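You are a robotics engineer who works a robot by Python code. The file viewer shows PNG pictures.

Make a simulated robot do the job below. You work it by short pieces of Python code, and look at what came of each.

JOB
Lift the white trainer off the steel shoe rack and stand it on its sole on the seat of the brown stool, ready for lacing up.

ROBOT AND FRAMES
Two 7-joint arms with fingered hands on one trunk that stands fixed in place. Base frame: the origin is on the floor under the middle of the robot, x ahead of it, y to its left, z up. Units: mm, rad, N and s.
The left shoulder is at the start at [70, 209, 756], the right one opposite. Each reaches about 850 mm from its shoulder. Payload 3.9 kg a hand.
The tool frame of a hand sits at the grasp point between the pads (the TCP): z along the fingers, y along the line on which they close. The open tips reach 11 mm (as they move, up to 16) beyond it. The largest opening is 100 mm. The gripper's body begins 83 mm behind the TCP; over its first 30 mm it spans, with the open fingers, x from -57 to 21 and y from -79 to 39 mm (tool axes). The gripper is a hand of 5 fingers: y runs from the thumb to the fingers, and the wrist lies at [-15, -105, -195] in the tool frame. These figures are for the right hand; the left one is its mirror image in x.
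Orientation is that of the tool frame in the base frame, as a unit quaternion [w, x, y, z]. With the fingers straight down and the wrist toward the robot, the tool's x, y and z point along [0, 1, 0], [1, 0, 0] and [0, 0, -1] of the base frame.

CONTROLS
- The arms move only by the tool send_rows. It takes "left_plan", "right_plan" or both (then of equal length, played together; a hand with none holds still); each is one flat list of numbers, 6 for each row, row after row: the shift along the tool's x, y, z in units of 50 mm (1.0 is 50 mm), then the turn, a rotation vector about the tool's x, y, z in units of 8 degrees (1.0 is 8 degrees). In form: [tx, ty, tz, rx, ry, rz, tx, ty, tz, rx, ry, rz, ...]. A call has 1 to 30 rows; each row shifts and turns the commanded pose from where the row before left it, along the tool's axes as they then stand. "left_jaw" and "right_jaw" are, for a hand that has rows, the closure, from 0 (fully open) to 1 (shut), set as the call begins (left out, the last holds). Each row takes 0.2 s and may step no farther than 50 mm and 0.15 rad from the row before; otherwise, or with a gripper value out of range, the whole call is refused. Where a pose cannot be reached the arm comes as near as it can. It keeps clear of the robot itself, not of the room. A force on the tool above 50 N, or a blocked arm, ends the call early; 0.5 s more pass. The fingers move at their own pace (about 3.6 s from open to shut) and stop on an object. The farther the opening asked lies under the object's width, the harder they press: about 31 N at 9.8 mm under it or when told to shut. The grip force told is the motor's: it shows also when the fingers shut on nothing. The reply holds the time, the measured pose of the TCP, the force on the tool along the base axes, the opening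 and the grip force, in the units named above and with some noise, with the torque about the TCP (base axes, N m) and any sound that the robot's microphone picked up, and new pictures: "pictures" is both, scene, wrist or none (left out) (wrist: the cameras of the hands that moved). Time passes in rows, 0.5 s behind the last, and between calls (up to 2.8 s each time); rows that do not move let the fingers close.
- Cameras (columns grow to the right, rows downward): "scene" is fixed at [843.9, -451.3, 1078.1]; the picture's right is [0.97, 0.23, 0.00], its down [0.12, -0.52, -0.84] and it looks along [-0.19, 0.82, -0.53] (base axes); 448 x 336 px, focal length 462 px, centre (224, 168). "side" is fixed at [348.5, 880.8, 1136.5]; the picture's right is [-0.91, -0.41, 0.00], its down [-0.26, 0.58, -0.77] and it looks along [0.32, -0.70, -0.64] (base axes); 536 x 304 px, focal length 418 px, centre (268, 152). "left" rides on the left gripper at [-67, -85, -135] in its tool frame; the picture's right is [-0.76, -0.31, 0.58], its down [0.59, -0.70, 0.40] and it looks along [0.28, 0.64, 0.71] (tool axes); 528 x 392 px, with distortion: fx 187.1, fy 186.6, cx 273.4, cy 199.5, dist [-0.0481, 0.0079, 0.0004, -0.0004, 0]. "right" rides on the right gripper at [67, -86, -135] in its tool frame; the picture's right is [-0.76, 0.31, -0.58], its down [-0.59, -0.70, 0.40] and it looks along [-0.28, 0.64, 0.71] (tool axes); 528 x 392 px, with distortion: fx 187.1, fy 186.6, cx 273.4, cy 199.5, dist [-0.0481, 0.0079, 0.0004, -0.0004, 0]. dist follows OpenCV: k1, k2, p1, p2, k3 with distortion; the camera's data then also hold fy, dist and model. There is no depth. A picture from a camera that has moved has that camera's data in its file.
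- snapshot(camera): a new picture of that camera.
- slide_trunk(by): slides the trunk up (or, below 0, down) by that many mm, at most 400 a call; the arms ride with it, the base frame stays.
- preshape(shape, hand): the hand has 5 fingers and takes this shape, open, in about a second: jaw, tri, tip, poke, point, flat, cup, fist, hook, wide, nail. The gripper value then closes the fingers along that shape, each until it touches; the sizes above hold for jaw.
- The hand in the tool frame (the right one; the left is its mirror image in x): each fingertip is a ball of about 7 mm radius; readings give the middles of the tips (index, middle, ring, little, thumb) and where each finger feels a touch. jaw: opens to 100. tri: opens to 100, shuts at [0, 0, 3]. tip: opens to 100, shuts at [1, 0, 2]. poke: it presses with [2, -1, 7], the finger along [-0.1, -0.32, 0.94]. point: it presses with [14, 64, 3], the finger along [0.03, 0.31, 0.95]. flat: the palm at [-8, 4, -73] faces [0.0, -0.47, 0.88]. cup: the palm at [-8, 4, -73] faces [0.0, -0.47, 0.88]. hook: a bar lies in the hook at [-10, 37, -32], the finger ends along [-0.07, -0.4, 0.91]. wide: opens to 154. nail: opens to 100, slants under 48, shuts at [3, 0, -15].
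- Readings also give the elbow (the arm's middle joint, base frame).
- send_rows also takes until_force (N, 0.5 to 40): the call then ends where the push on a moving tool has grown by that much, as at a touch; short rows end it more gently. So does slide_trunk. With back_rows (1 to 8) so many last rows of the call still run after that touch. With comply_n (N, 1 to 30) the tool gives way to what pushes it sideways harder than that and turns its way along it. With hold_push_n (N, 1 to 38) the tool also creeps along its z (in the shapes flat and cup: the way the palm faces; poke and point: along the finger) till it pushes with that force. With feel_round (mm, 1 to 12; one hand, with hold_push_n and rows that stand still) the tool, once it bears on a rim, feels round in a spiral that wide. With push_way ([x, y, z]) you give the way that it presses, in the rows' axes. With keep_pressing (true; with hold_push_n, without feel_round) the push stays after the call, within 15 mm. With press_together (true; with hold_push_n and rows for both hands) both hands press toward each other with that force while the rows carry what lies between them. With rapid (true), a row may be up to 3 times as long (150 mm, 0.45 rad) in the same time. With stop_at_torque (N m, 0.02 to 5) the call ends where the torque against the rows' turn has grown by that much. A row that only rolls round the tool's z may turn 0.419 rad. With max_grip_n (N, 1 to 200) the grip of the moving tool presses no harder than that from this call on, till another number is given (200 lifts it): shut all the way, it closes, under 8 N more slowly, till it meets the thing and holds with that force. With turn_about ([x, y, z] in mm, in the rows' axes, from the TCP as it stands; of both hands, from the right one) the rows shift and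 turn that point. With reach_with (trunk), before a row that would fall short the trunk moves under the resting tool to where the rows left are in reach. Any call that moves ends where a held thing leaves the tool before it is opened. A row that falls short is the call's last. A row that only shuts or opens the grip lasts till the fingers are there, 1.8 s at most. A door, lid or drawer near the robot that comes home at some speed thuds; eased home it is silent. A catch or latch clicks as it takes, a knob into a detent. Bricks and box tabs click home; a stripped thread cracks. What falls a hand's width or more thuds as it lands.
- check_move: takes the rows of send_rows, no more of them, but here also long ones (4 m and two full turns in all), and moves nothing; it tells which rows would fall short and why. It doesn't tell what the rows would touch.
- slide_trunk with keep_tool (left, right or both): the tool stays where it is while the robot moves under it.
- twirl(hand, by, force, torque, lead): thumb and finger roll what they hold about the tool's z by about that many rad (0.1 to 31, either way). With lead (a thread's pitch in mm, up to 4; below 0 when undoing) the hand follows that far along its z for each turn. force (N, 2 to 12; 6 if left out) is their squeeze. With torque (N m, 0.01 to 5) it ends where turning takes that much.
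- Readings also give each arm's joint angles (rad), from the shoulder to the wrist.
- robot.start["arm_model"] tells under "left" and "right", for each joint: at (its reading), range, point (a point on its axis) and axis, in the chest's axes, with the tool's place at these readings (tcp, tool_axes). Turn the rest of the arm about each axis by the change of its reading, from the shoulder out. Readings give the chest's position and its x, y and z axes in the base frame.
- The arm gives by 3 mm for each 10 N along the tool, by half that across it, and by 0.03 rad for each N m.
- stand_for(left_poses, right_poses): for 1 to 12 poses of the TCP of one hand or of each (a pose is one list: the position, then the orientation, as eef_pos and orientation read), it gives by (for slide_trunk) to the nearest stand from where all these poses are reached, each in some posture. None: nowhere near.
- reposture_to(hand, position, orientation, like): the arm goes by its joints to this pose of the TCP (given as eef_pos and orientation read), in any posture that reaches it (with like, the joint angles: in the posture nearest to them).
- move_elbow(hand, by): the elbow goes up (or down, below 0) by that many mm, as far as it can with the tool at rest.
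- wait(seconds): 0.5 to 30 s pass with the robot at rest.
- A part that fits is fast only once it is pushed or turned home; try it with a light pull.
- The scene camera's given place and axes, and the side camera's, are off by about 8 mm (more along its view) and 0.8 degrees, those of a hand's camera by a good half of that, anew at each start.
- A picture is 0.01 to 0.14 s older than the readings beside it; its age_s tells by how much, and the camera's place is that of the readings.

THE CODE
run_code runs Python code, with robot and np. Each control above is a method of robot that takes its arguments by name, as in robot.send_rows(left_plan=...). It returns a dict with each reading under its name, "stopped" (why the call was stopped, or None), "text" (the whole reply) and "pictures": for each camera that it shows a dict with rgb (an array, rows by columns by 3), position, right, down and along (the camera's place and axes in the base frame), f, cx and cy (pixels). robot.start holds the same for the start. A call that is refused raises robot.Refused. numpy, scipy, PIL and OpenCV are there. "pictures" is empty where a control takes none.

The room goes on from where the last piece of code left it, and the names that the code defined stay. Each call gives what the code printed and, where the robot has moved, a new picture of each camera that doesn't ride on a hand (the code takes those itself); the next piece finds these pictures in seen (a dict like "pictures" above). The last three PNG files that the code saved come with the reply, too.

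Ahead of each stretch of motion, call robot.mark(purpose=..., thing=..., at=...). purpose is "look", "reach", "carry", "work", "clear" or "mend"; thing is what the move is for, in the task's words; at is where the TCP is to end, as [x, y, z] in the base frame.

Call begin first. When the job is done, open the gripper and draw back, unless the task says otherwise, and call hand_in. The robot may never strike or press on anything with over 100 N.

Request:
begin()

```text
The code runs in /workdir/runs/start0.
clock: 0.0
left_eef_pos: [470.1, 371.7, 736.9]
left_orientation: [0.0, 0.58, 0.814, -0.001]
left_contact_force: [-0.4, 0.7, 0.4]
left_ft_torque: [0.0, 0.01, -0.02]
left_width: 99.5
left_finger_force: 0.0
left_shape: jaw
left_fingertips: [[-5.9, 54.7, 0.3], [11.1, 56.1, 4.1], [27.6, 58.2, -0.2], [43.3, 53.8, -21.0], [-0.2, -58.1, 3.3]]
left_joint angles: [2.688, 1.539, 0.981, 2.073, -1.147, -1.93, 1.433]
left_elbow: [98.9, 496.4, 778.8]
right_eef_pos: [499.5, -0.0, 661.7]
right_orientation: [0.001, 0.58, 0.815, 0.001]
right_contact_force: [0.1, -0.3, 0.0]
right_ft_torque: [-0.04, 0.02, 0.01]
right_width: 99.9
right_finger_force: 0.1
right_shape: jaw
right_fingertips: [[6.0, 54.8, -0.5], [-11.3, 56.9, 4.1], [-28.4, 56.1, 0.9], [-43.1, 52.6, -21.1], [-0.7, -57.6, 2.6]]
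right_joint angles: [2.667, 0.372, 0.756, 2.021, 1.642, 0.752, -2.267]
right_elbow: [217.2, -295.0, 989.4]
trunk travel left (down, up): [-398.0, 442.0]
chest position: [-0.2, -0.4, 756.3]
chest axes: [[1.0, 0.0, 0.0], [0.0, 1.0, 0.0], [0.0, 0.0, 1.0]]
at 0 s; pictures: scene, side
```

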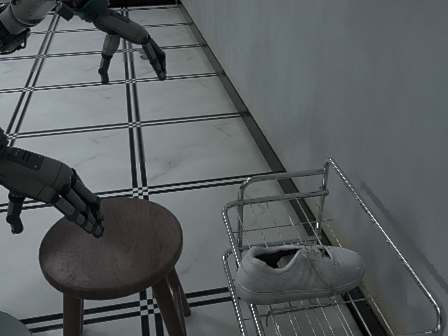

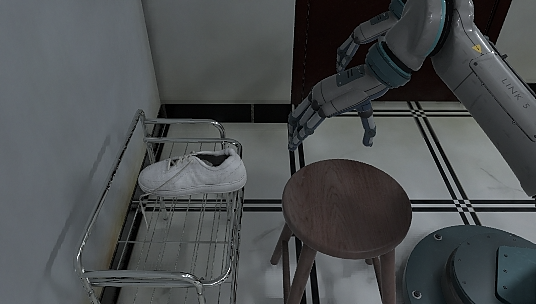

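```python
from PIL import Image
import cv2, pickle
print(robot.start.keys())
print(robot.start['text'])
print(robot.start['arm_model'])
P={}
for c in ['scene','side','left','right']:
    r=robot.snapshot(camera=c)
    P[c]=r['pictures'][c]
    print(c,{k:v for k,v in P[c].items() if k!='rgb'})
def save(p,name,s=3,box=None):
    a=p['rgb'] if isinstance(p,dict) else p
    im=Image.fromarray(np.asarray(a).astype(np.uint8))
    if box: im=im.crop(box)
    im=im.resize((int(im.width*s),int(im.height*s)),Image.BICUBIC); im.save(name)
save(P['scene'],'scene.png');save(P['side'],'side.png');save(P['right'],'right.png',2);save(P['left'],'left.png',2)
```

```text
dict_keys(['stopped', 'text', 'clock', 'left_eef_pos', 'left_orientation', 'left_contact_force', 'left_ft_torque', 'left_width', 'left_finger_force', 'left_shape', 'left_fingertips', 'left_joint angles', 'left_elbow', 'right_eef_pos', 'right_orientation', 'right_contact_force', 'right_ft_torque', 'right_width', 'right_finger_force', 'right_shape', 'right_fingertips', 'right_joint angles', 'right_elbow', 'trunk travel left (down, up)', 'chest position', 'chest axes', 'pictures', 'arm_model'])
clock: 0.0
left_eef_pos: [470.1, 371.7, 736.9]
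left_orientation: [0.0, 0.58, 0.814, -0.001]
left_contact_force: [-0.4, 0.7, 0.4]
left_ft_torque: [0.0, 0.01, -0.02]
left_width: 99.5
left_finger_force: 0.0
left_shape: jaw
left_fingertips: [[-5.9, 54.7, 0.3], [11.1, 56.1, 4.1], [27.6, 58.2, -0.2], [43.3, 53.8, -21.0], [-0.2, -58.1, 3.3]]
left_joint angles: [2.688, 1.539, 0.981, 2.073, -1.147, -1.93, 1.433]
left_elbow: [98.9, 496.4, 778.8]
right_eef_pos: [499.5, -0.0, 661.7]
right_orientation: [0.001, 0.58, 0.815, 0.001]
right_contact_force: [0.1, -0.3, 0.0]
right_ft_torque: [-0.04, 0.02, 0.01]
right_width: 99.9
right_finger_force: 0.1
right_shape: jaw
right_fingertips: [[6.0, 54.8, -0.5], [-11.3, 56.9, 4.1], [-28.4, 56.1, 0.9], [-43.1, 52.6, -21.1], [-0.7, -57.6, 2.6]]
right_joint angles: [2.667, 0.372, 0.756, 2.021, 1.642, 0.752, -2.267]
right_elbow: [217.2, -295.0, 989.4]
trunk travel left (down, up): [-398.0, 442.0]
chest position: [-0.2, -0.4, 756.3]
chest axes: [[1.0, 0.0, 0.0], [0.0, 1.0, 0.0], [0.0, 0.0, 1.0]]
{'left': {'at': [2.68746, 1.53886, 0.98175, 2.07293, -1.14651, -1.93068, 1.43309], 'range': [[-1.15192, 2.96706], [-0.40143, 2.56563], [-2.56563, 2.56563], [0.03491, 2.51327], [-2.86234, 2.86234], [-2.86234, 2.86234], [-3.00197, 3.00197]], 'point': [[70.0, 139.5, 0.0], [70.0, 208.7, 0.0], [71.2, 295.1, 2.5], [99.7, 495.9, 23.2], [193.3, 467.2, 77.2], [365.2, 351.7, 175.0], [396.5, 362.5, 131.1]], 'axis': [[0.0, -1.0, 0.0], [-0.8987, 0.0, 0.4387], [-0.014, -0.9995, -0.0287], [0.5036, 0.0178, -0.8638], [-0.7505, 0.5043, -0.4272], [-0.8926, -0.4354, -0.1167], [-0.5686, -0.1971, 0.7987]], 'slides': [False, False, False, False, False, False, False], 'tcp': [469.5, 371.9, -19.9], 'tool_axes': [[-0.3277, 0.9448, -0.0002], [0.9448, 0.3277, 0.0], [0.0, -0.0002, -1.0]]}, 'right': {'at': [2.66739, 0.37141, 0.75573, 2.02144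, 1.6427, 0.75241, -2.26736], 'range': [[-1.15192, 2.96706], [-0.40143, 2.56563], [-2.56563, 2.56563], [0.03491, 2.51327], [-2.86234, 2.86234], [-2.86234, 2.86234], [-3.00197, 3.00197]], 'point': [[70.0, -139.5, 0.0], [70.0, -208.7, 0.0], [106.8, -240.1, 71.7], [215.2, -294.3, 235.6], [290.3, -216.7, 206.6], [404.8, -48.7, 101.1], [436.1, -37.8, 57.2]], 'axis': [[0.0, -1.0, 0.0], [0.8897, 0.0, -0.4566], [0.4255, -0.3629, 0.829], [-0.4896, 0.6782, 0.5481], [0.4999, 0.7333, -0.4608], [-0.3975, 0.4507, -0.7993], [0.5699, 0.1979, -0.7975]], 'slides': [False, False, False, False, False, False, False], 'tcp': [499.6, 0.1, -93.7], 'tool_axes': [[-0.3274, 0.9449, 0.0005], [0.9449, 0.3274, 0.0018], [0.0015, 0.0011, -1.0]]}}
scene {'position': array([ 843.9, -451.3, 1078.1]), 'right': array([0.9738, 0.2275, 0.    ]), 'down': array([ 0.1217, -0.5208, -0.845 ]), 'along': array([-0.1922,  0.8228, -0.5348]), 'f': 461.6, 'cx': 224.0, 'cy': 168.0, 'age_s': 0.014}
side {'position': array([ 348.5,  880.8, 1136.5]), 'right': array([-0.9118, -0.4106,  0.    ]), 'down': array([-0.2625,  0.583 , -0.7689]), 'along': array([ 0.3157, -0.7011, -0.6394]), 'f': 417.6, 'cx': 268.0, 'cy': 152.0, 'age_s': 0.018}
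left {'position': array([409.6, 280.2, 871.6]), 'right': array([-0.041 , -0.8156, -0.5771]), 'down': array([-0.8573,  0.3254, -0.3989]), 'along': array([ 0.5132,  0.4784, -0.7125]), 'f': 187.1, 'cx': 273.4, 'cy': 199.5, 'fy': 186.6, 'dist': array([-0.0481,  0.0079,  0.0004, -0.0004,  0.    ]), 'model': 'radial', 'age_s': 0.032}
right {'position': array([397.6,  35.5, 798.8]), 'right': array([ 0.5372, -0.6151,  0.5771]), 'down': array([-0.4704, -0.7864, -0.4004]), 'along': array([ 0.7001, -0.0563, -0.7118]), 'f': 187.1, 'cx': 273.4, 'cy': 199.5, 'fy': 186.6, 'dist': array([-0.0481,  0.0079,  0.0004, -0.0004,  0.    ]), 'model': 'radial', 'age_s': 0.018}
at 0 s; pictures: side.png, right.png, left.png
```

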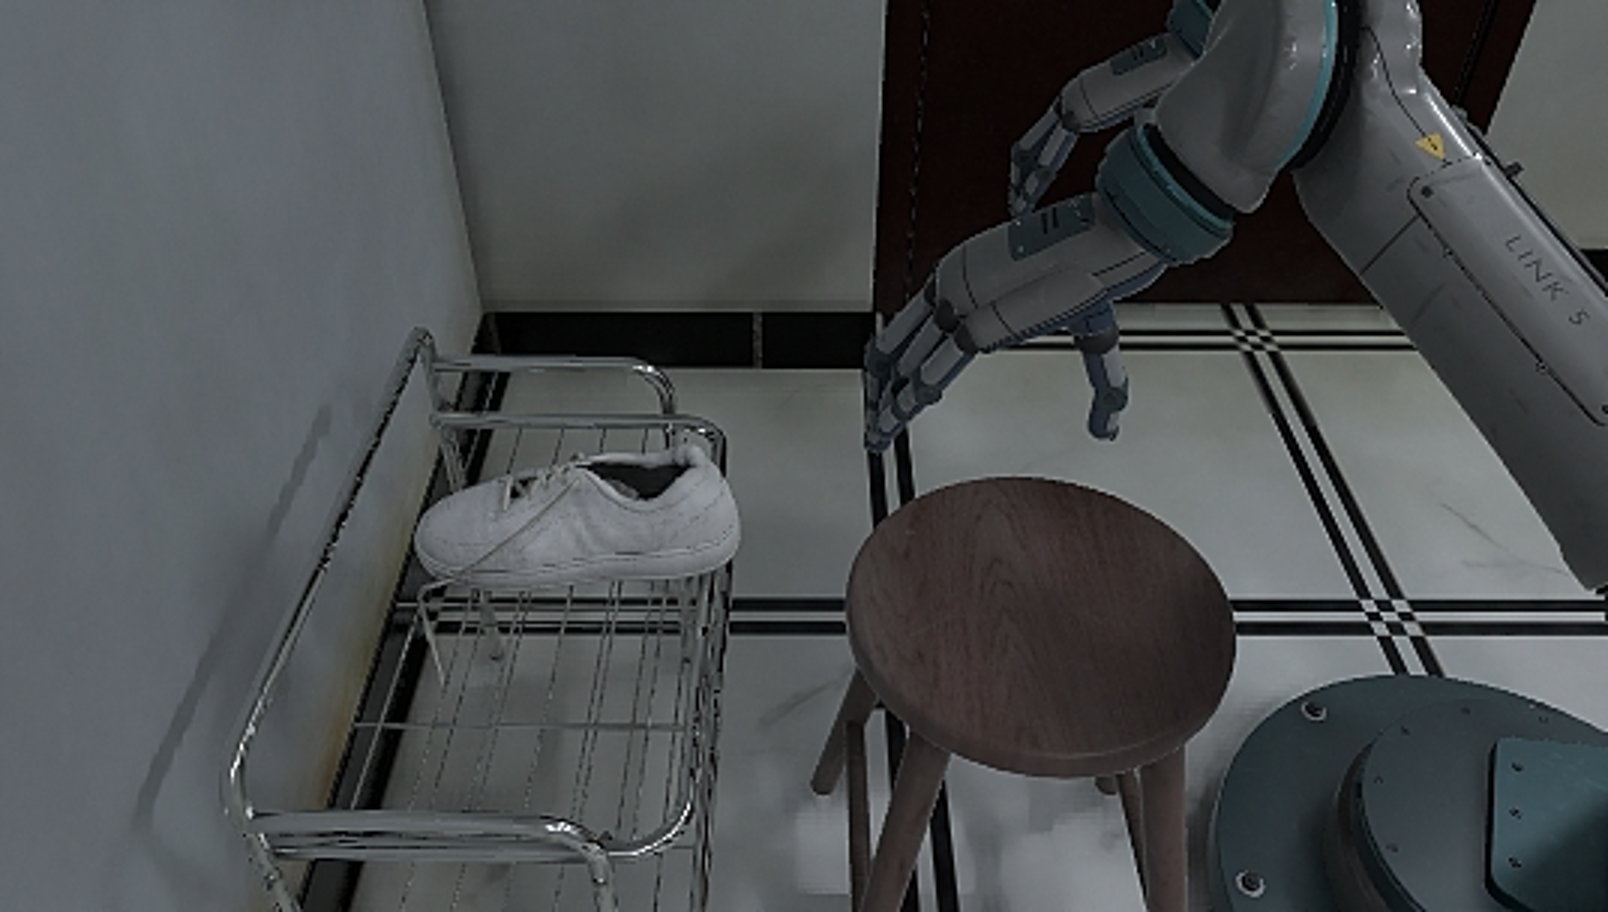

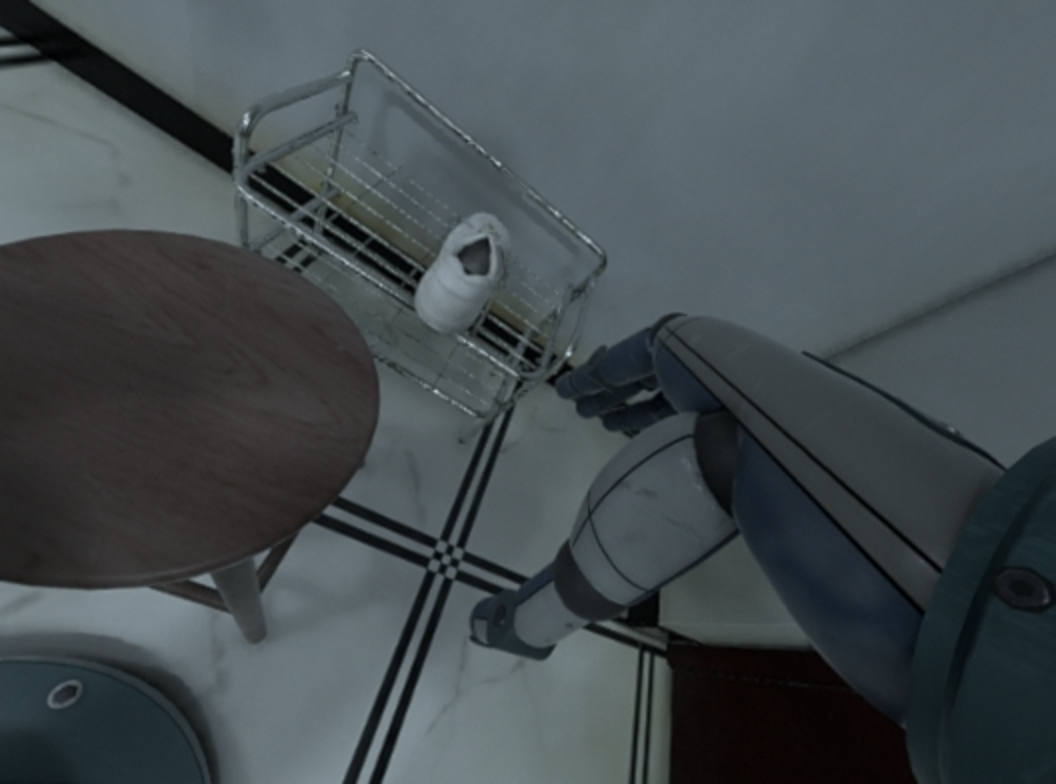

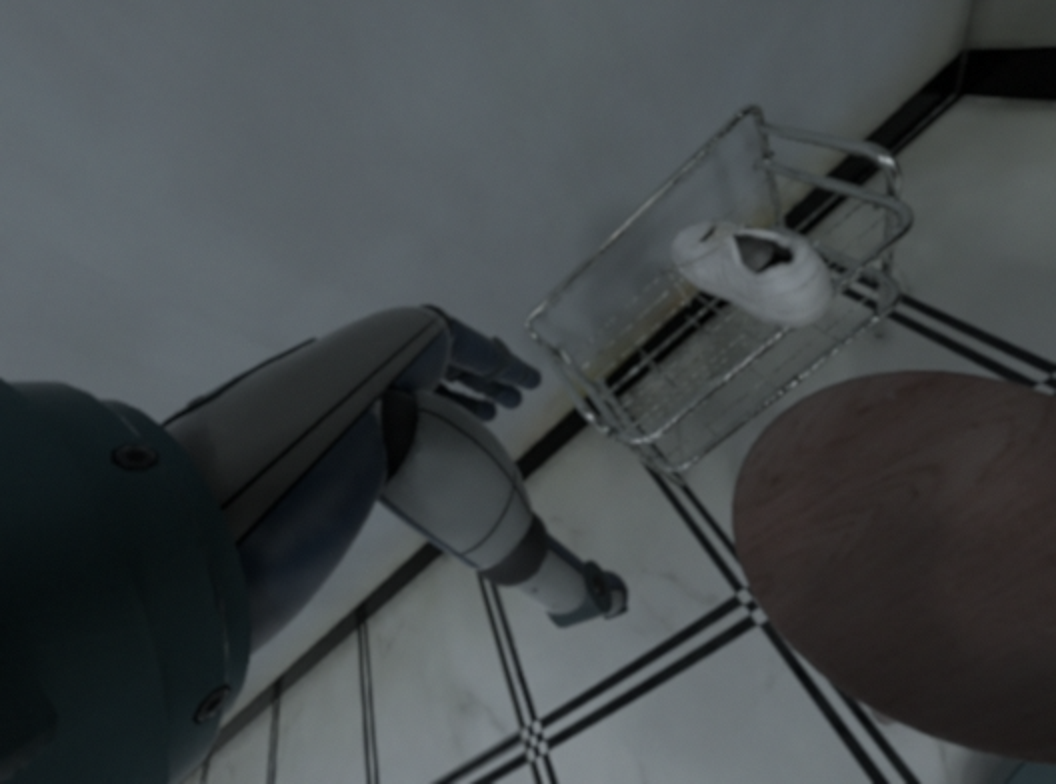

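```python
def avg(c,n=6):
    ps=[robot.snapshot(camera=c)['pictures'][c] for i in range(n)]
    p=dict(ps[-1]); p['rgb']=np.mean([q['rgb'].astype(float) for q in ps],0); return p
for c in P: P[c]=avg(c)
from PIL import ImageDraw
def zoom(p,name,box,s=8,gain=1.5,step=10,pts=None):
    a=np.clip(p['rgb']*gain,0,255).astype(np.uint8)
    im=Image.fromarray(a).crop(box); im=im.resize((im.width*s,im.height*s),Image.BICUBIC)
    d=ImageDraw.Draw(im)
    for x in range((box[0]//step+1)*step,box[2],step):
        X=(x-box[0]+.5)*s; d.line([(X,0),(X,8)],fill=(255,255,0)); d.text((X-8,10),str(x),fill=(255,255,0))
        for y in range((box[1]//step+1)*step,box[3],step):
            Y=(y-box[1]+.5)*s; d.ellipse([X-1,Y-1,X+1,Y+1],fill=(255,255,0))
    for y in range((box[1]//step+1)*step,box[3],step):
        Y=(y-box[1]+.5)*s; d.line([(0,Y),(8,Y)],fill=(255,255,0)); d.text((10,Y-5),str(y),fill=(255,255,0))
    if pts is not None:
        for q in pts:
            u,v=proj(p,q); X=(u-box[0]+.5)*s;Y=(v-box[1]+.5)*s; d.ellipse([X-2.5,Y-2.5,X+2.5,Y+2.5],fill=(255,0,0))
    im.save(name)
def proj(p,X):
    d=np.array(X,float)-p['position']; x=d@p['right']/(d@p['along']); y=d@p['down']/(d@p['along'])
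    if 'dist' in p:
        k1,k2,p1,p2,k3=p['dist']; r2=x*x+y*y; k=1+k1*r2+k2*r2*r2
        x,y=x*k+2*p1*x*y+p2*(r2+2*x*x), y*k+p1*(r2+2*y*y)+2*p2*x*y
    return np.array([p['cx']+p['f']*x,p['cy']+p.get('fy',p['f'])*y])
def ray(p,uv):
    if 'dist' in p:
        K=np.array([[p['f'],0,p['cx']],[0,p['fy'],p['cy']],[0,0,1]])
        x,y=cv2.undistortPoints(np.array([[uv]],float),K,np.array(p['dist']))[0,0]
    else: x,y=(uv[0]-p['cx'])/p['f'],(uv[1]-p['cy'])/p['f']
    d=p['along']+x*p['right']+y*p['down']; return np.array(p['position']),d/np.linalg.norm(d)
def tri(obs):
    A=np.zeros((3,3));b=np.zeros(3);R=[ray(p,uv) for p,uv in obs]
    for o,d in R:
        M=np.eye(3)-np.outer(d,d);A+=M;b+=M@o
    X=np.linalg.solve(A,b)
    return X.round(1),[round(float(np.linalg.norm(np.cross(X-o,d))),1) for o,d in R]
def onz(p,uv,z):
    o,d=ray(p,uv); return o+d*(z-o[2])/d[2]
zoom(P['scene'],'a.png',(210,190,400,336),7)
zoom(P['side'],'b.png',(110,110,270,240),8)
zoom(P['right'],'c.png',(180,80,300,200),8)
```

```text
at 0 s; pictures: a.png, b.png, c.png
```

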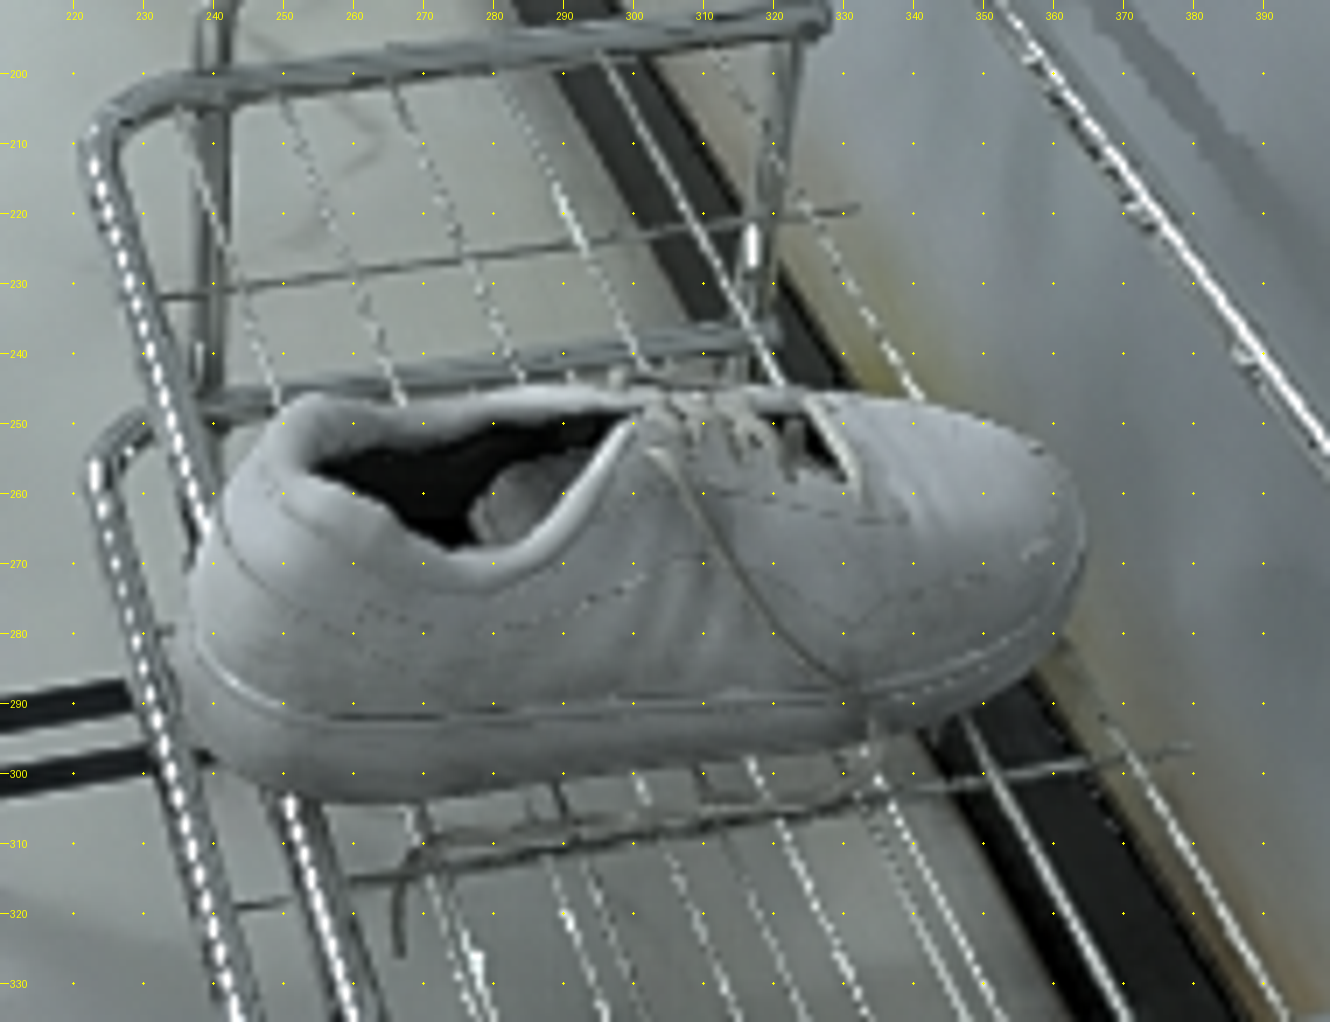

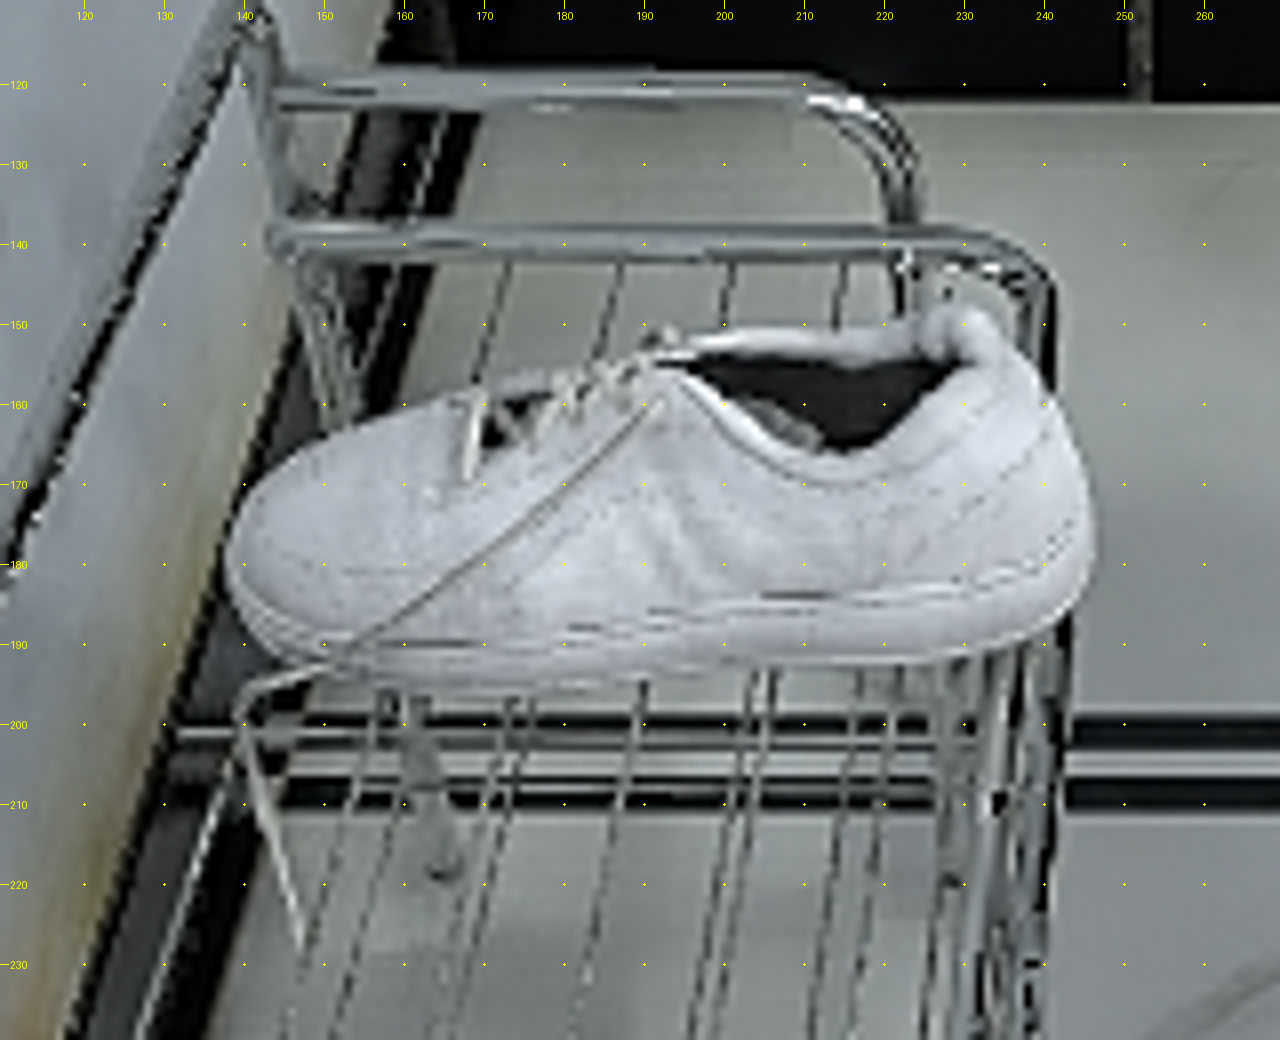

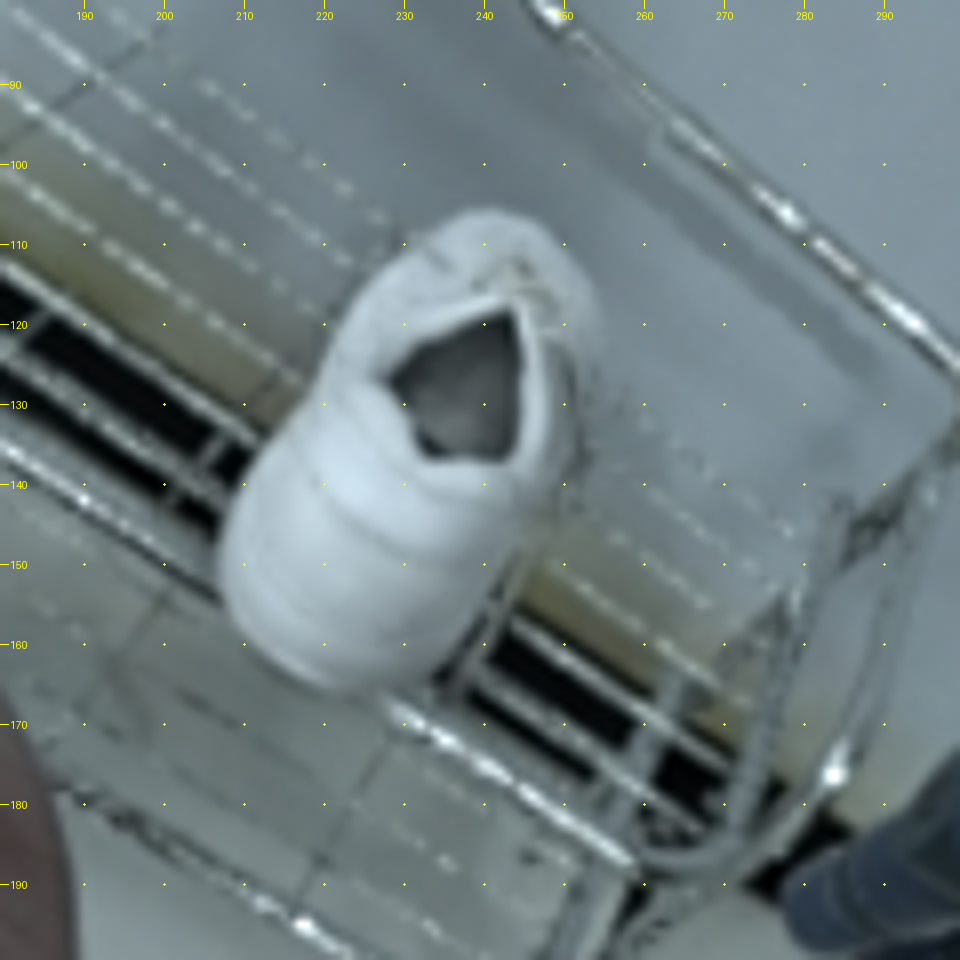

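```python
zoom(P['left'],'a.png',(320,80,460,190),8)
zoom(P['scene'],'b.png',(20,140,448,336),3,step=20)
zoom(P['side'],'c.png',(60,100,430,304),4,step=20)
S,D,R,L=P['scene'],P['side'],P['right'],P['left']
print('front of opening',tri([(S,(300,248.5)),(D,(192,155)),(R,(243,118))]))
print('back of opening',tri([(S,(253,256)),(D,(230,155)),(R,(238,137))]))
print('heel top',tri([(S,(250,251)),(D,(233,152)),(R,(238,140))]))
print('toe',tri([(S,(364,266)),(D,(138,179))]))
print('heel back',tri([(S,(236,282)),(D,(246,176))]))
print('first lace',tri([(S,(329,253)),(D,(168.5,164))]))
```

```text
front of opening (array([836.5, 241.1, 467.6]), [3.3, 7.8, 5.4])
back of opening (array([755.8, 194. , 470. ]), [6.2, 5.4, 4.1])
heel top (array([748.3, 189.2, 477.8]), [7.2, 6.1, 7.9])
toe (array([972. , 302.7, 392.2]), [4.6, 4.6])
heel back (array([721.2, 186.3, 402. ]), [1.9, 1.9])
first lace (array([894.5, 266.8, 443.8]), [3.5, 3.5])
at 0 s; pictures: a.png, b.png, c.png
```

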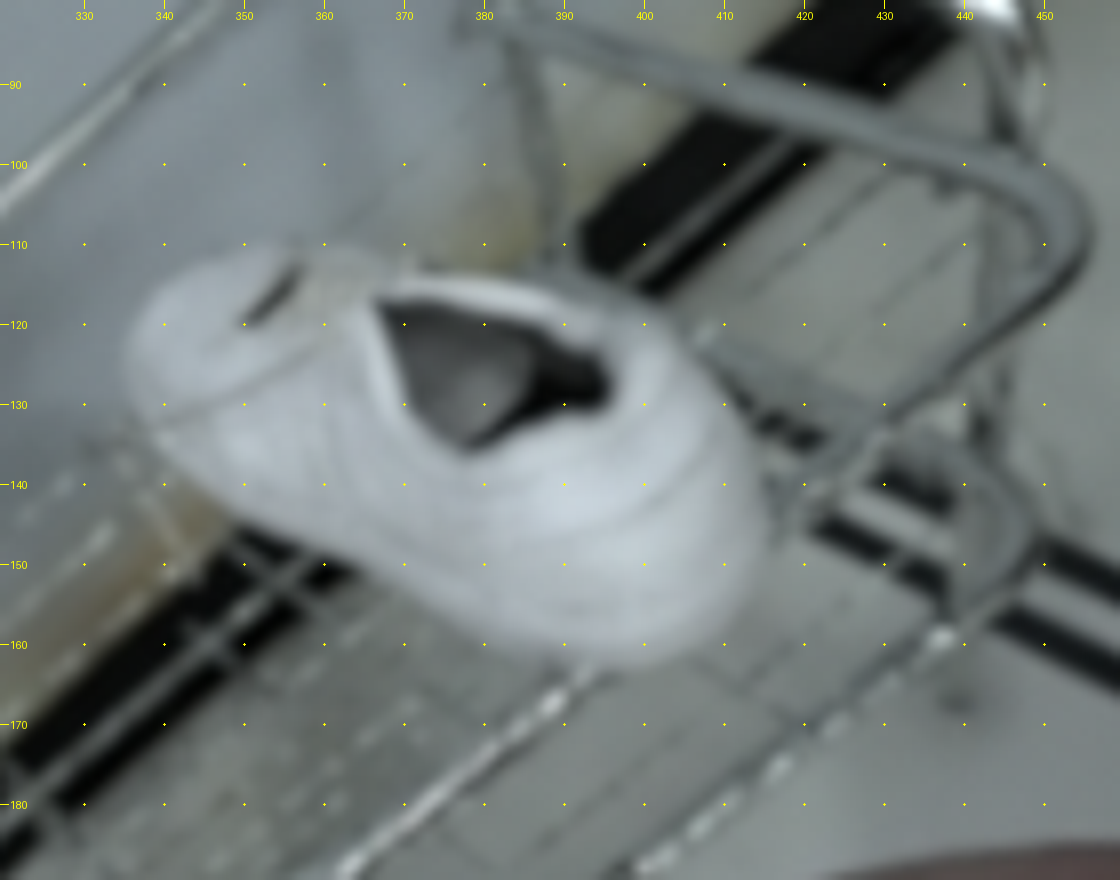

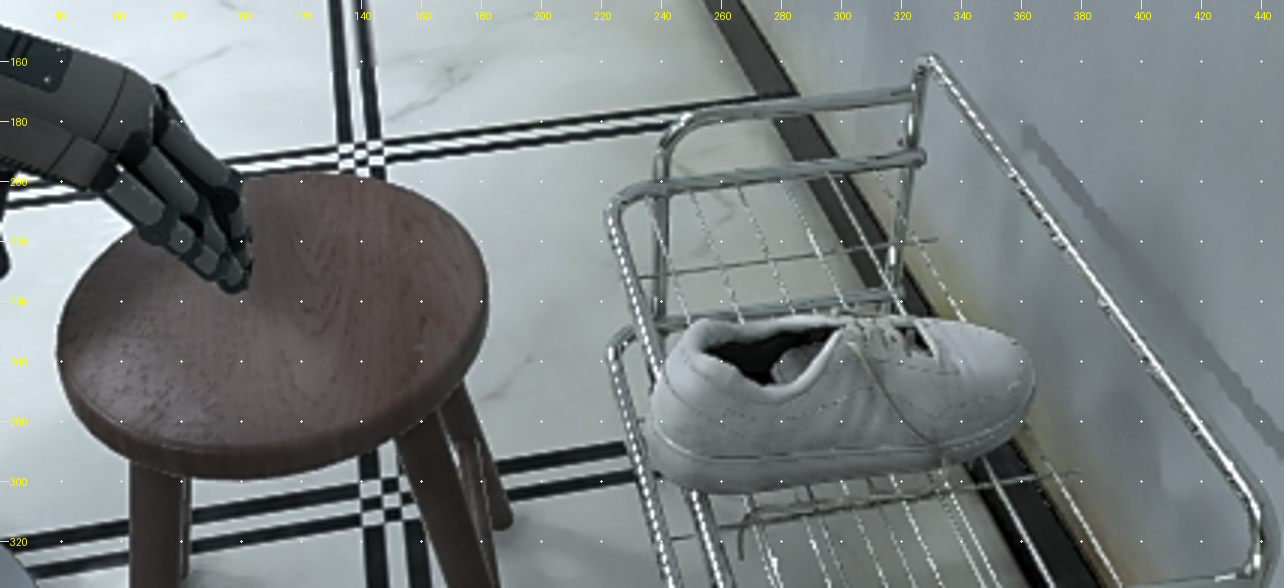

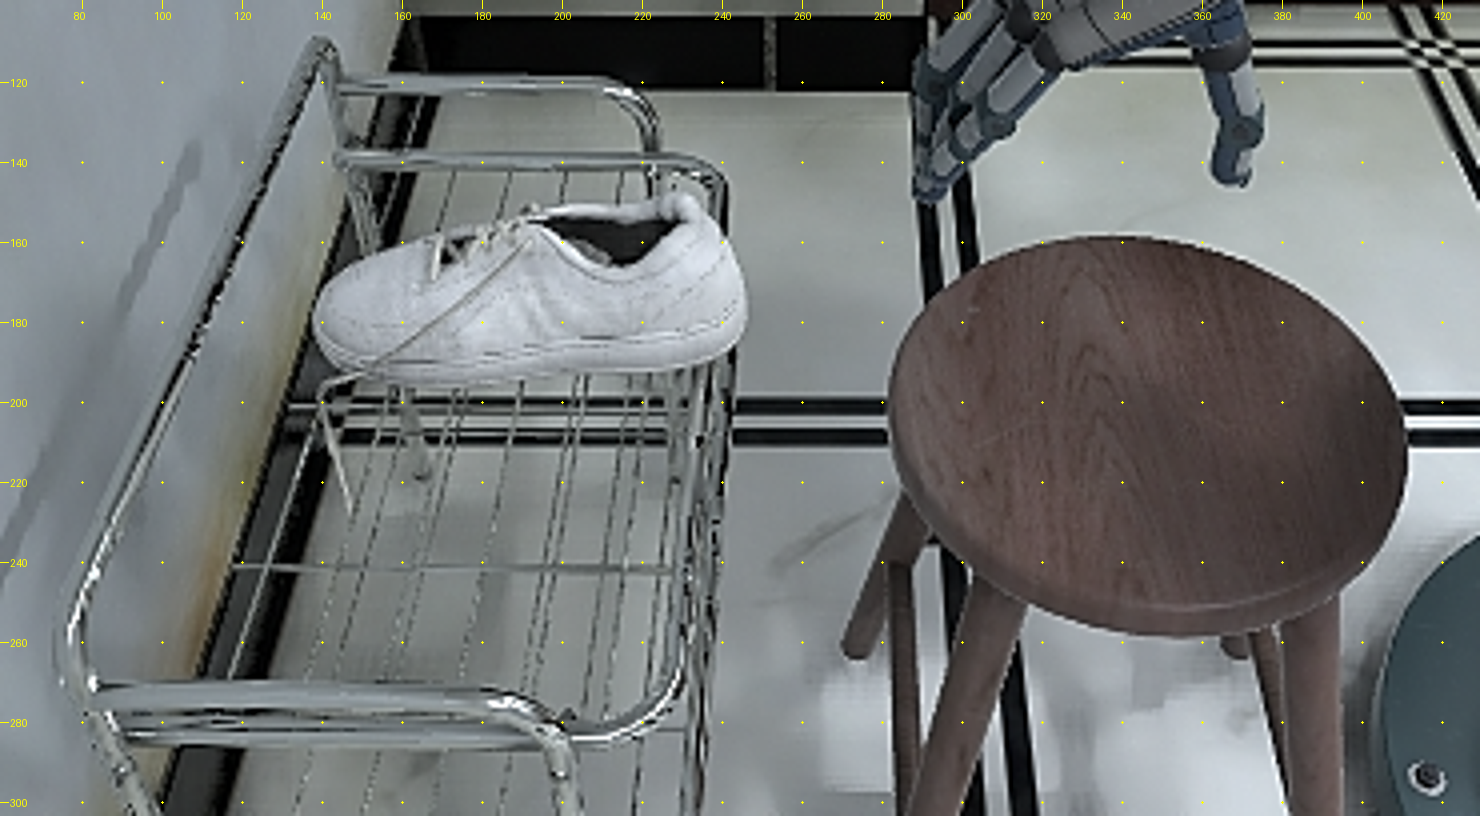

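```python
zoom(P['right'],'a.png',(0,0,330,392),3,step=20,gain=1.8)
zoom(P['left'],'b.png',(240,30,528,392),3,step=20,gain=1.8)
zoom(P['scene'],'c.png',(0,0,260,336),4,step=20,gain=1.6)
for n,p,uv in [('S1',S,(140,191.5)),('S2',S,(146.3,306.3)),('R',R,(222.5,280)),('L1',L,(374.5,303)),('L2',L,(266,370.5)),('L3',L,(523,191)),('D',D,(416.5,113))]:
    print(n,onz(p,uv,0).round())
```

```text
S1 [166. 957.   0.]
S2 [407. 409.   0.]
R [ 663. -140.    0.]
L1 [411. 426.   0.]
L2 [165. 950.   0.]
L3 [ 695. -124.    0.]
D [ 380. -924.    0.]
at 0 s; pictures: a.png, b.png, c.png
```

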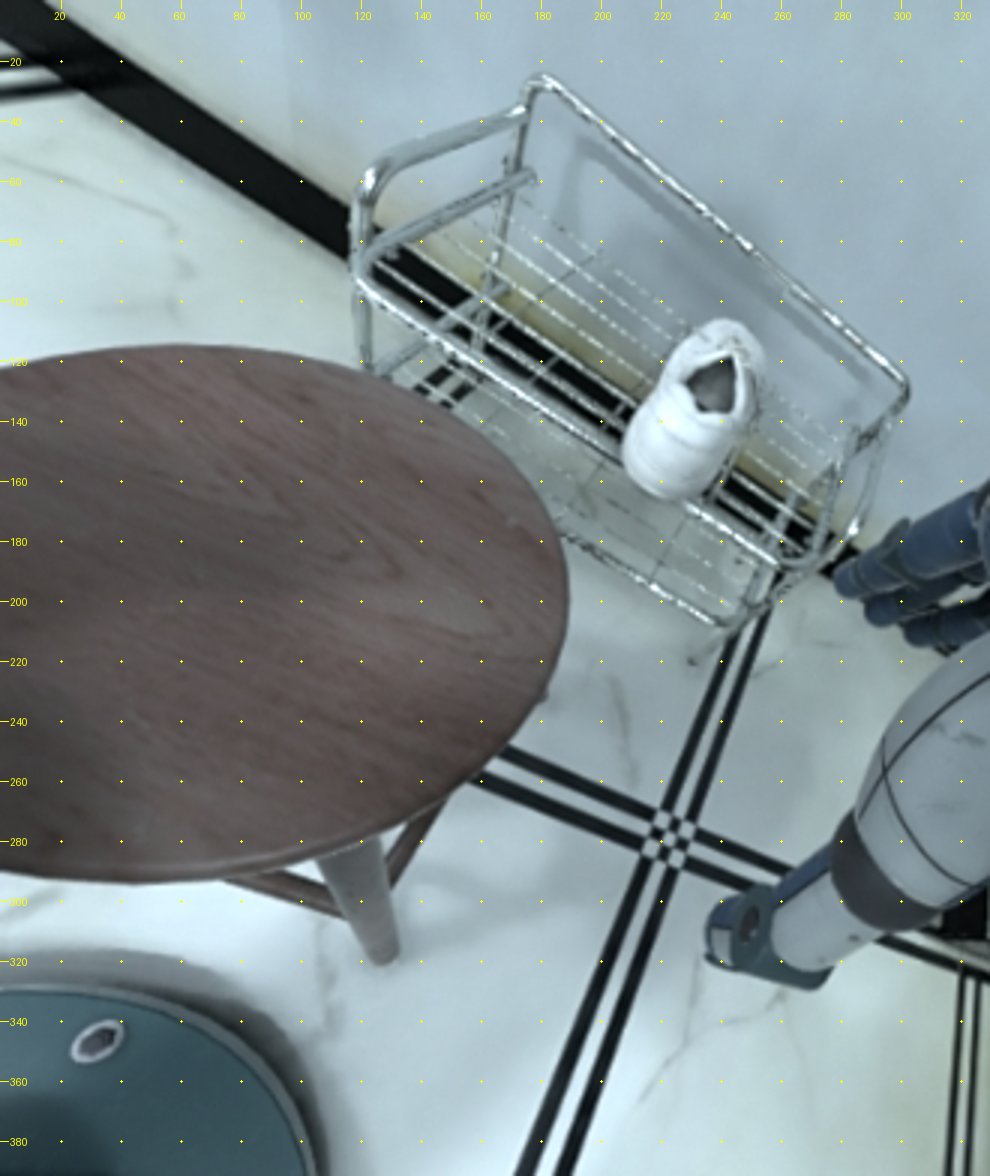

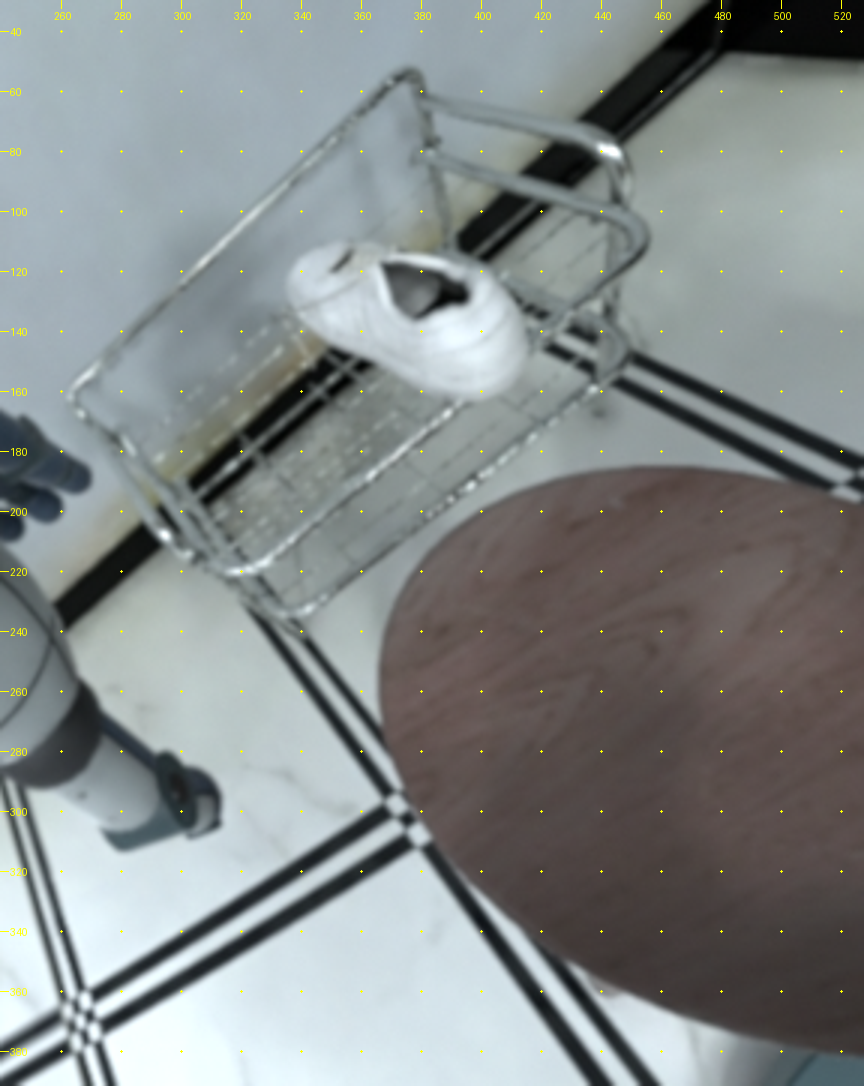

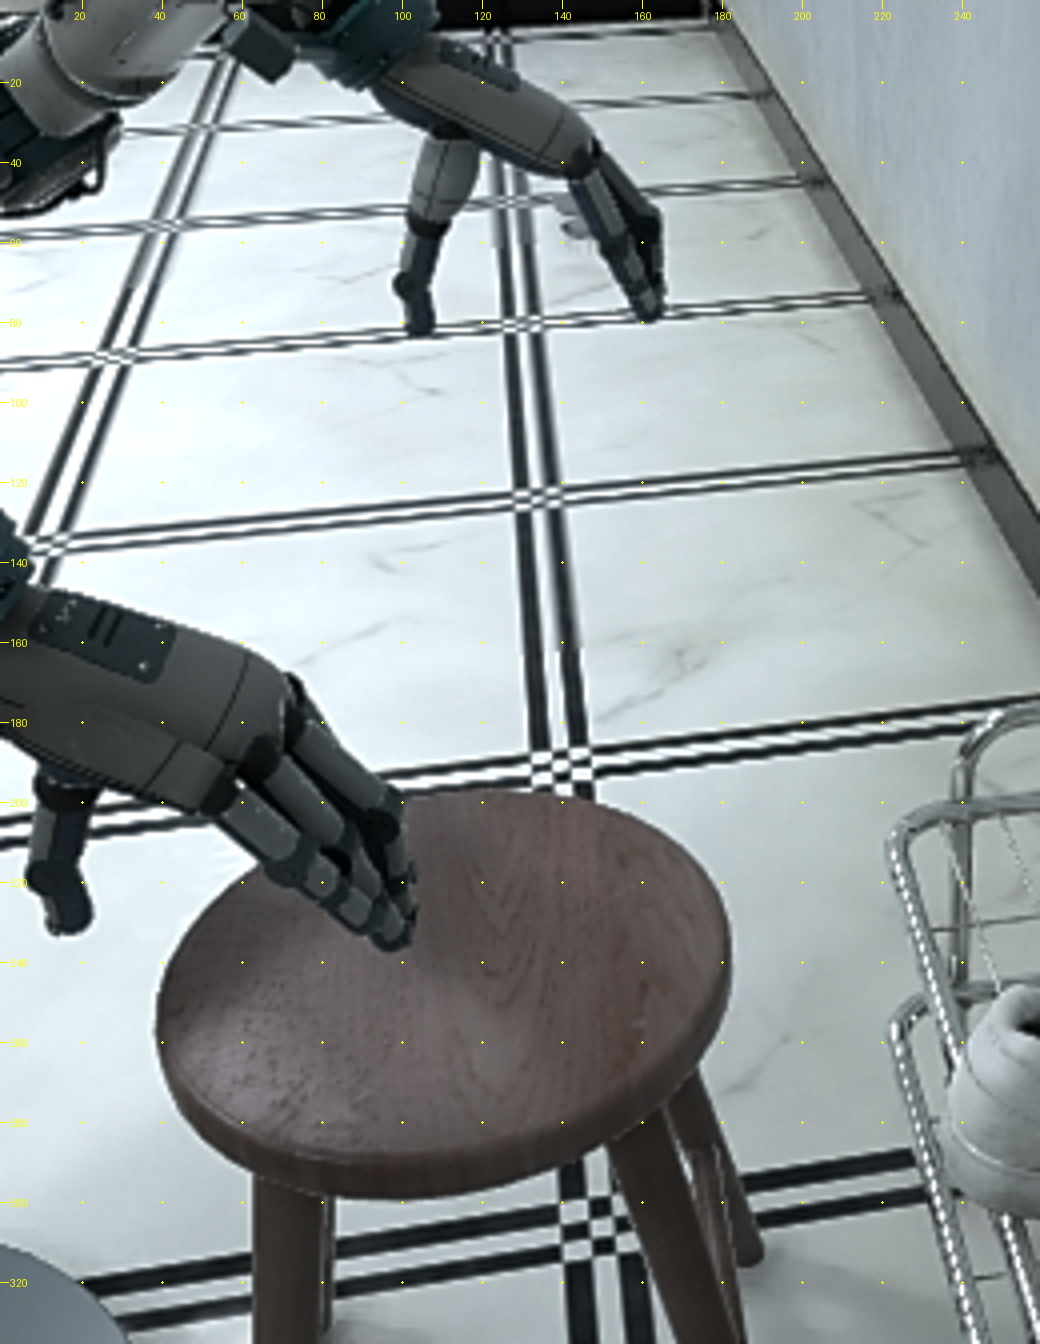

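```python
from scipy.spatial.transform import Rotation as Rot
from scipy.optimize import least_squares
def Rq(q): return Rot.from_quat([q[1],q[2],q[3],q[0]]).as_matrix()
def qR(M):
    q=Rot.from_matrix(M).as_quat(); return [float(q[3]),float(q[0]),float(q[1]),float(q[2])]
st=robot.start
def tipw(r,h,i): return np.array(r[h+'_eef_pos'])+Rq(r[h+'_orientation'])@np.array(r[h+'_fingertips'][i])
cams0=dict(S=S,D=D,R=R,L=L)
def adj(p,v):
    q=dict(p);M=Rot.from_rotvec(v[3:]).as_matrix();q['position']=p['position']+v[:3]
    for k in['right','down','along']:q[k]=M@p[k]
    return q
grid=[('S',(140,191.5),0,1),('S',(149.5,306.3),0,0),('S',(133.8,124),0,2),('S',(130,80.7),0,3),('S',(27.5,88.5),-1,3),('S',(11.5,136),-1,2),('R',(221.3,279.3),0,-1),('L',(375,302.5),0,0),('L',(266,369),0,1),('L',(523,190.5),0,-1)]
known=[('S',(104.3,80),tipw(st,'left',4)),('S',(16.5,228),tipw(st,'right',4)),('D',(367,142),tipw(st,'left',4)),('D',(292,146),tipw(st,'left',1)),('S',(162,76),tipw(st,'left',1)),('S',(97.5,232),tipw(st,'right',2))]
shared=[[('S',(300,248.5)),('D',(192,155)),('R',(243,118)),('L',(366.5,117))],
 [('S',(253,256)),('D',(230,155)),('R',(238,137)),('L',(396,128))],
 [('S',(329,253)),('D',(168.5,164)),('L',(352.5,115.5))],
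 [('S',(327,192)),('R',(177,58)),('D',(90,283))],
 [('S',(324,171)),('R',(174,38)),('D',(82,272))],
 [('D',(143,121)),('L',(380,63)),('R',(297,139))],
 [('D',(143.5,139.5)),('L',(378,80))],
 [('S',(332,219.3)),('D',(118,241)),('R',(200,84))],
 [('S',(380,296)),('D',(131.5,201))]]
rim=dict(S=[(120,197),(140,198.3),(160,205),(175,218),(181,236),(60,217.5),(45,234),(39.5,253),(60,280),(90,288),(120,285.5),(150,274.5),(170,258)],
 D=[(340,158.5),(320,160),(300,168),(286,184),(360,160.5),(380,168),(400,185),(411,210),(355,250.5),(380,247.5),(330,246.5),(310,237.5)],
 R=[(20,118),(60,114.3),(100,118),(140,132),(170,157),(186,182),(188,210),(175,240),(140,271),(100,286),(60,291),(20,290)],
 L=[(460,184.5),(420,189),(390,205),(370,232),(366,260),(380,299),(410,335),(460,366),(500,189)])
def unpack(x):
    C={k:adj(cams0[k],x[6*i:6*i+6]) for i,k in enumerate('SDRL')}
    return C,x[24:28],x[28:32],x[32:].reshape(-1,3)
def res(x,show=False):
    C,g,c,X=unpack(x);out=[]
    for i,k in enumerate('SDRL'):
        s=1 if k in'SD' else .6
        out+=list(x[6*i:6*i+3]/(6*s))+list(x[6*i+3:6*i+6]/(.01*s))
    e1=np.array([np.cos(g[2]),np.sin(g[2]),0]);e2=np.array([-e1[1],e1[0],0])
    for k,uv,i,j in grid:
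        r=proj(C[k],np.array([g[0],g[1],0])+g[3]*(i*e1+j*e2))-uv;out+=list(r/.7)
        if show:print('g',k,r.round(1))
    for k,uv,Xk in known:
        r=proj(C[k],Xk)-uv;out+=list(r/2)
        if show:print('k',k,r.round(1))
    for ob,Xk in zip(shared,X):
        for k,uv in ob:
            r=proj(C[k],Xk)-uv;out+=list(r/1.2)
            if show:print('s',k,r.round(1),end=' ')
        if show:print(Xk.round())
    for k in rim:
        rr=[np.linalg.norm(onz(C[k],uv,c[2])[:2]-c[:2])-c[3] for uv in rim[k]];out+=list(np.array(rr)/2)
        if show:print(k,np.round(rr,1))
    return np.array(out)
x0=np.r_[np.zeros(24),410,415,.423,600,450,170,470,150,np.ravel([tri([(cams0[k],uv) for k,uv in ob])[0] for ob in shared])]
sol=least_squares(res,x0,loss='soft_l1',x_scale='jac');res(sol.x,True)
C,g,c,X=unpack(sol.x);print(sol.x[:24].reshape(4,6).round(3),g,c)
```

```text
g S [ 0.1 -0.3]
g S [ 1.5 -0.7]
g S [0.1 0.7]
g S [-0.3  0.5]
g S [0.4 0.3]
g S [-1.6 -0. ]
g R [-0.  -0.8]
g L [ 0.4 -3.9]
g L [-1.5  0.3]
g L [1.4 4.2]
k S [ 1.6 -0.2]
k S [ 1.2 -0.9]
k D [-0.   1.4]
k D [ 0.3 -1.7]
k S [1.1 0.2]
k S [-1.1  1.4]
s S [-0.3 -0.2] s D [0.4 0.8] s R [1.3 1. ] s L [-1.6 -0.5] [837. 238. 473.]
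s S [0.7 0.1] s D [ 0.8 -1.9] s R [-3.   0.7] s L [-0.8 -0.2] [755. 193. 475.]
s S [-0.4  0.5] s D [-0.1 -0.3] s L [-0.7 -0.1] [894. 264. 448.]
s S [-0.4  0.3] s R [-0.3  0. ] s D [-0.4 -0.3] [884. 578. 377.]
s S [ 0.3 -0.2] s R [ 1.  -0.3] s D [0.6 0.6] [871. 589. 435.]
s D [0.2 0.3] s L [-0.5 -0.6] s R [-0.2  0.4] [1080.  124.  431.]
s D [0.1 0.3] s L [-0.1 -0.3] [1081.  139.  373.]
s S [-0.2  0.2] s D [0.2 0.4] s R [ 0.9 -0.5] [902. 468. 375.]
s S [-1.3  0.5] s D [-2.6 -0.6] [1017.  309.  307.]
S [-1.5 -1.6 -1.8 -1.5  1.6 -0.6 -0.7 -0.3 -2.3 -1.7 -1.6 -0.2 -0.5]
D [-1.7 -0.   1.   0.4  1.2  1.7 -1.3  0.6  0.4  1.7 -0.  -0.3]
R [-0.1  0.6  1.4  0.4 -4.4 -0.9  0.3  1.7  3.1  1.2 -1.  -1.4]
L [-0.3  1.7  0.7  0.3 -0.  -1.3  2.   5.3  1.3]
[[ 3.411e+00  3.675e+00  5.561e+00 -3.000e-03 -2.000e-03  2.000e-03]
 [-9.000e-01 -8.228e+00 -1.869e+00  1.000e-03  0.000e+00  1.000e-03]
 [ 4.767e+00  2.072e+00 -3.018e+00  6.000e-03 -1.100e-02 -6.000e-03]
 [-7.190e-01 -4.120e-01  2.625e+00 -3.000e-03  4.000e-03 -8.000e-03]] [4.22183624e+02 4.15481847e+02 4.36375412e-01 5.98841832e+02] [456.86976415 204.78139896 453.00783802 140.95037571]
at 0 s; pictures: none, as the robot has not moved
```

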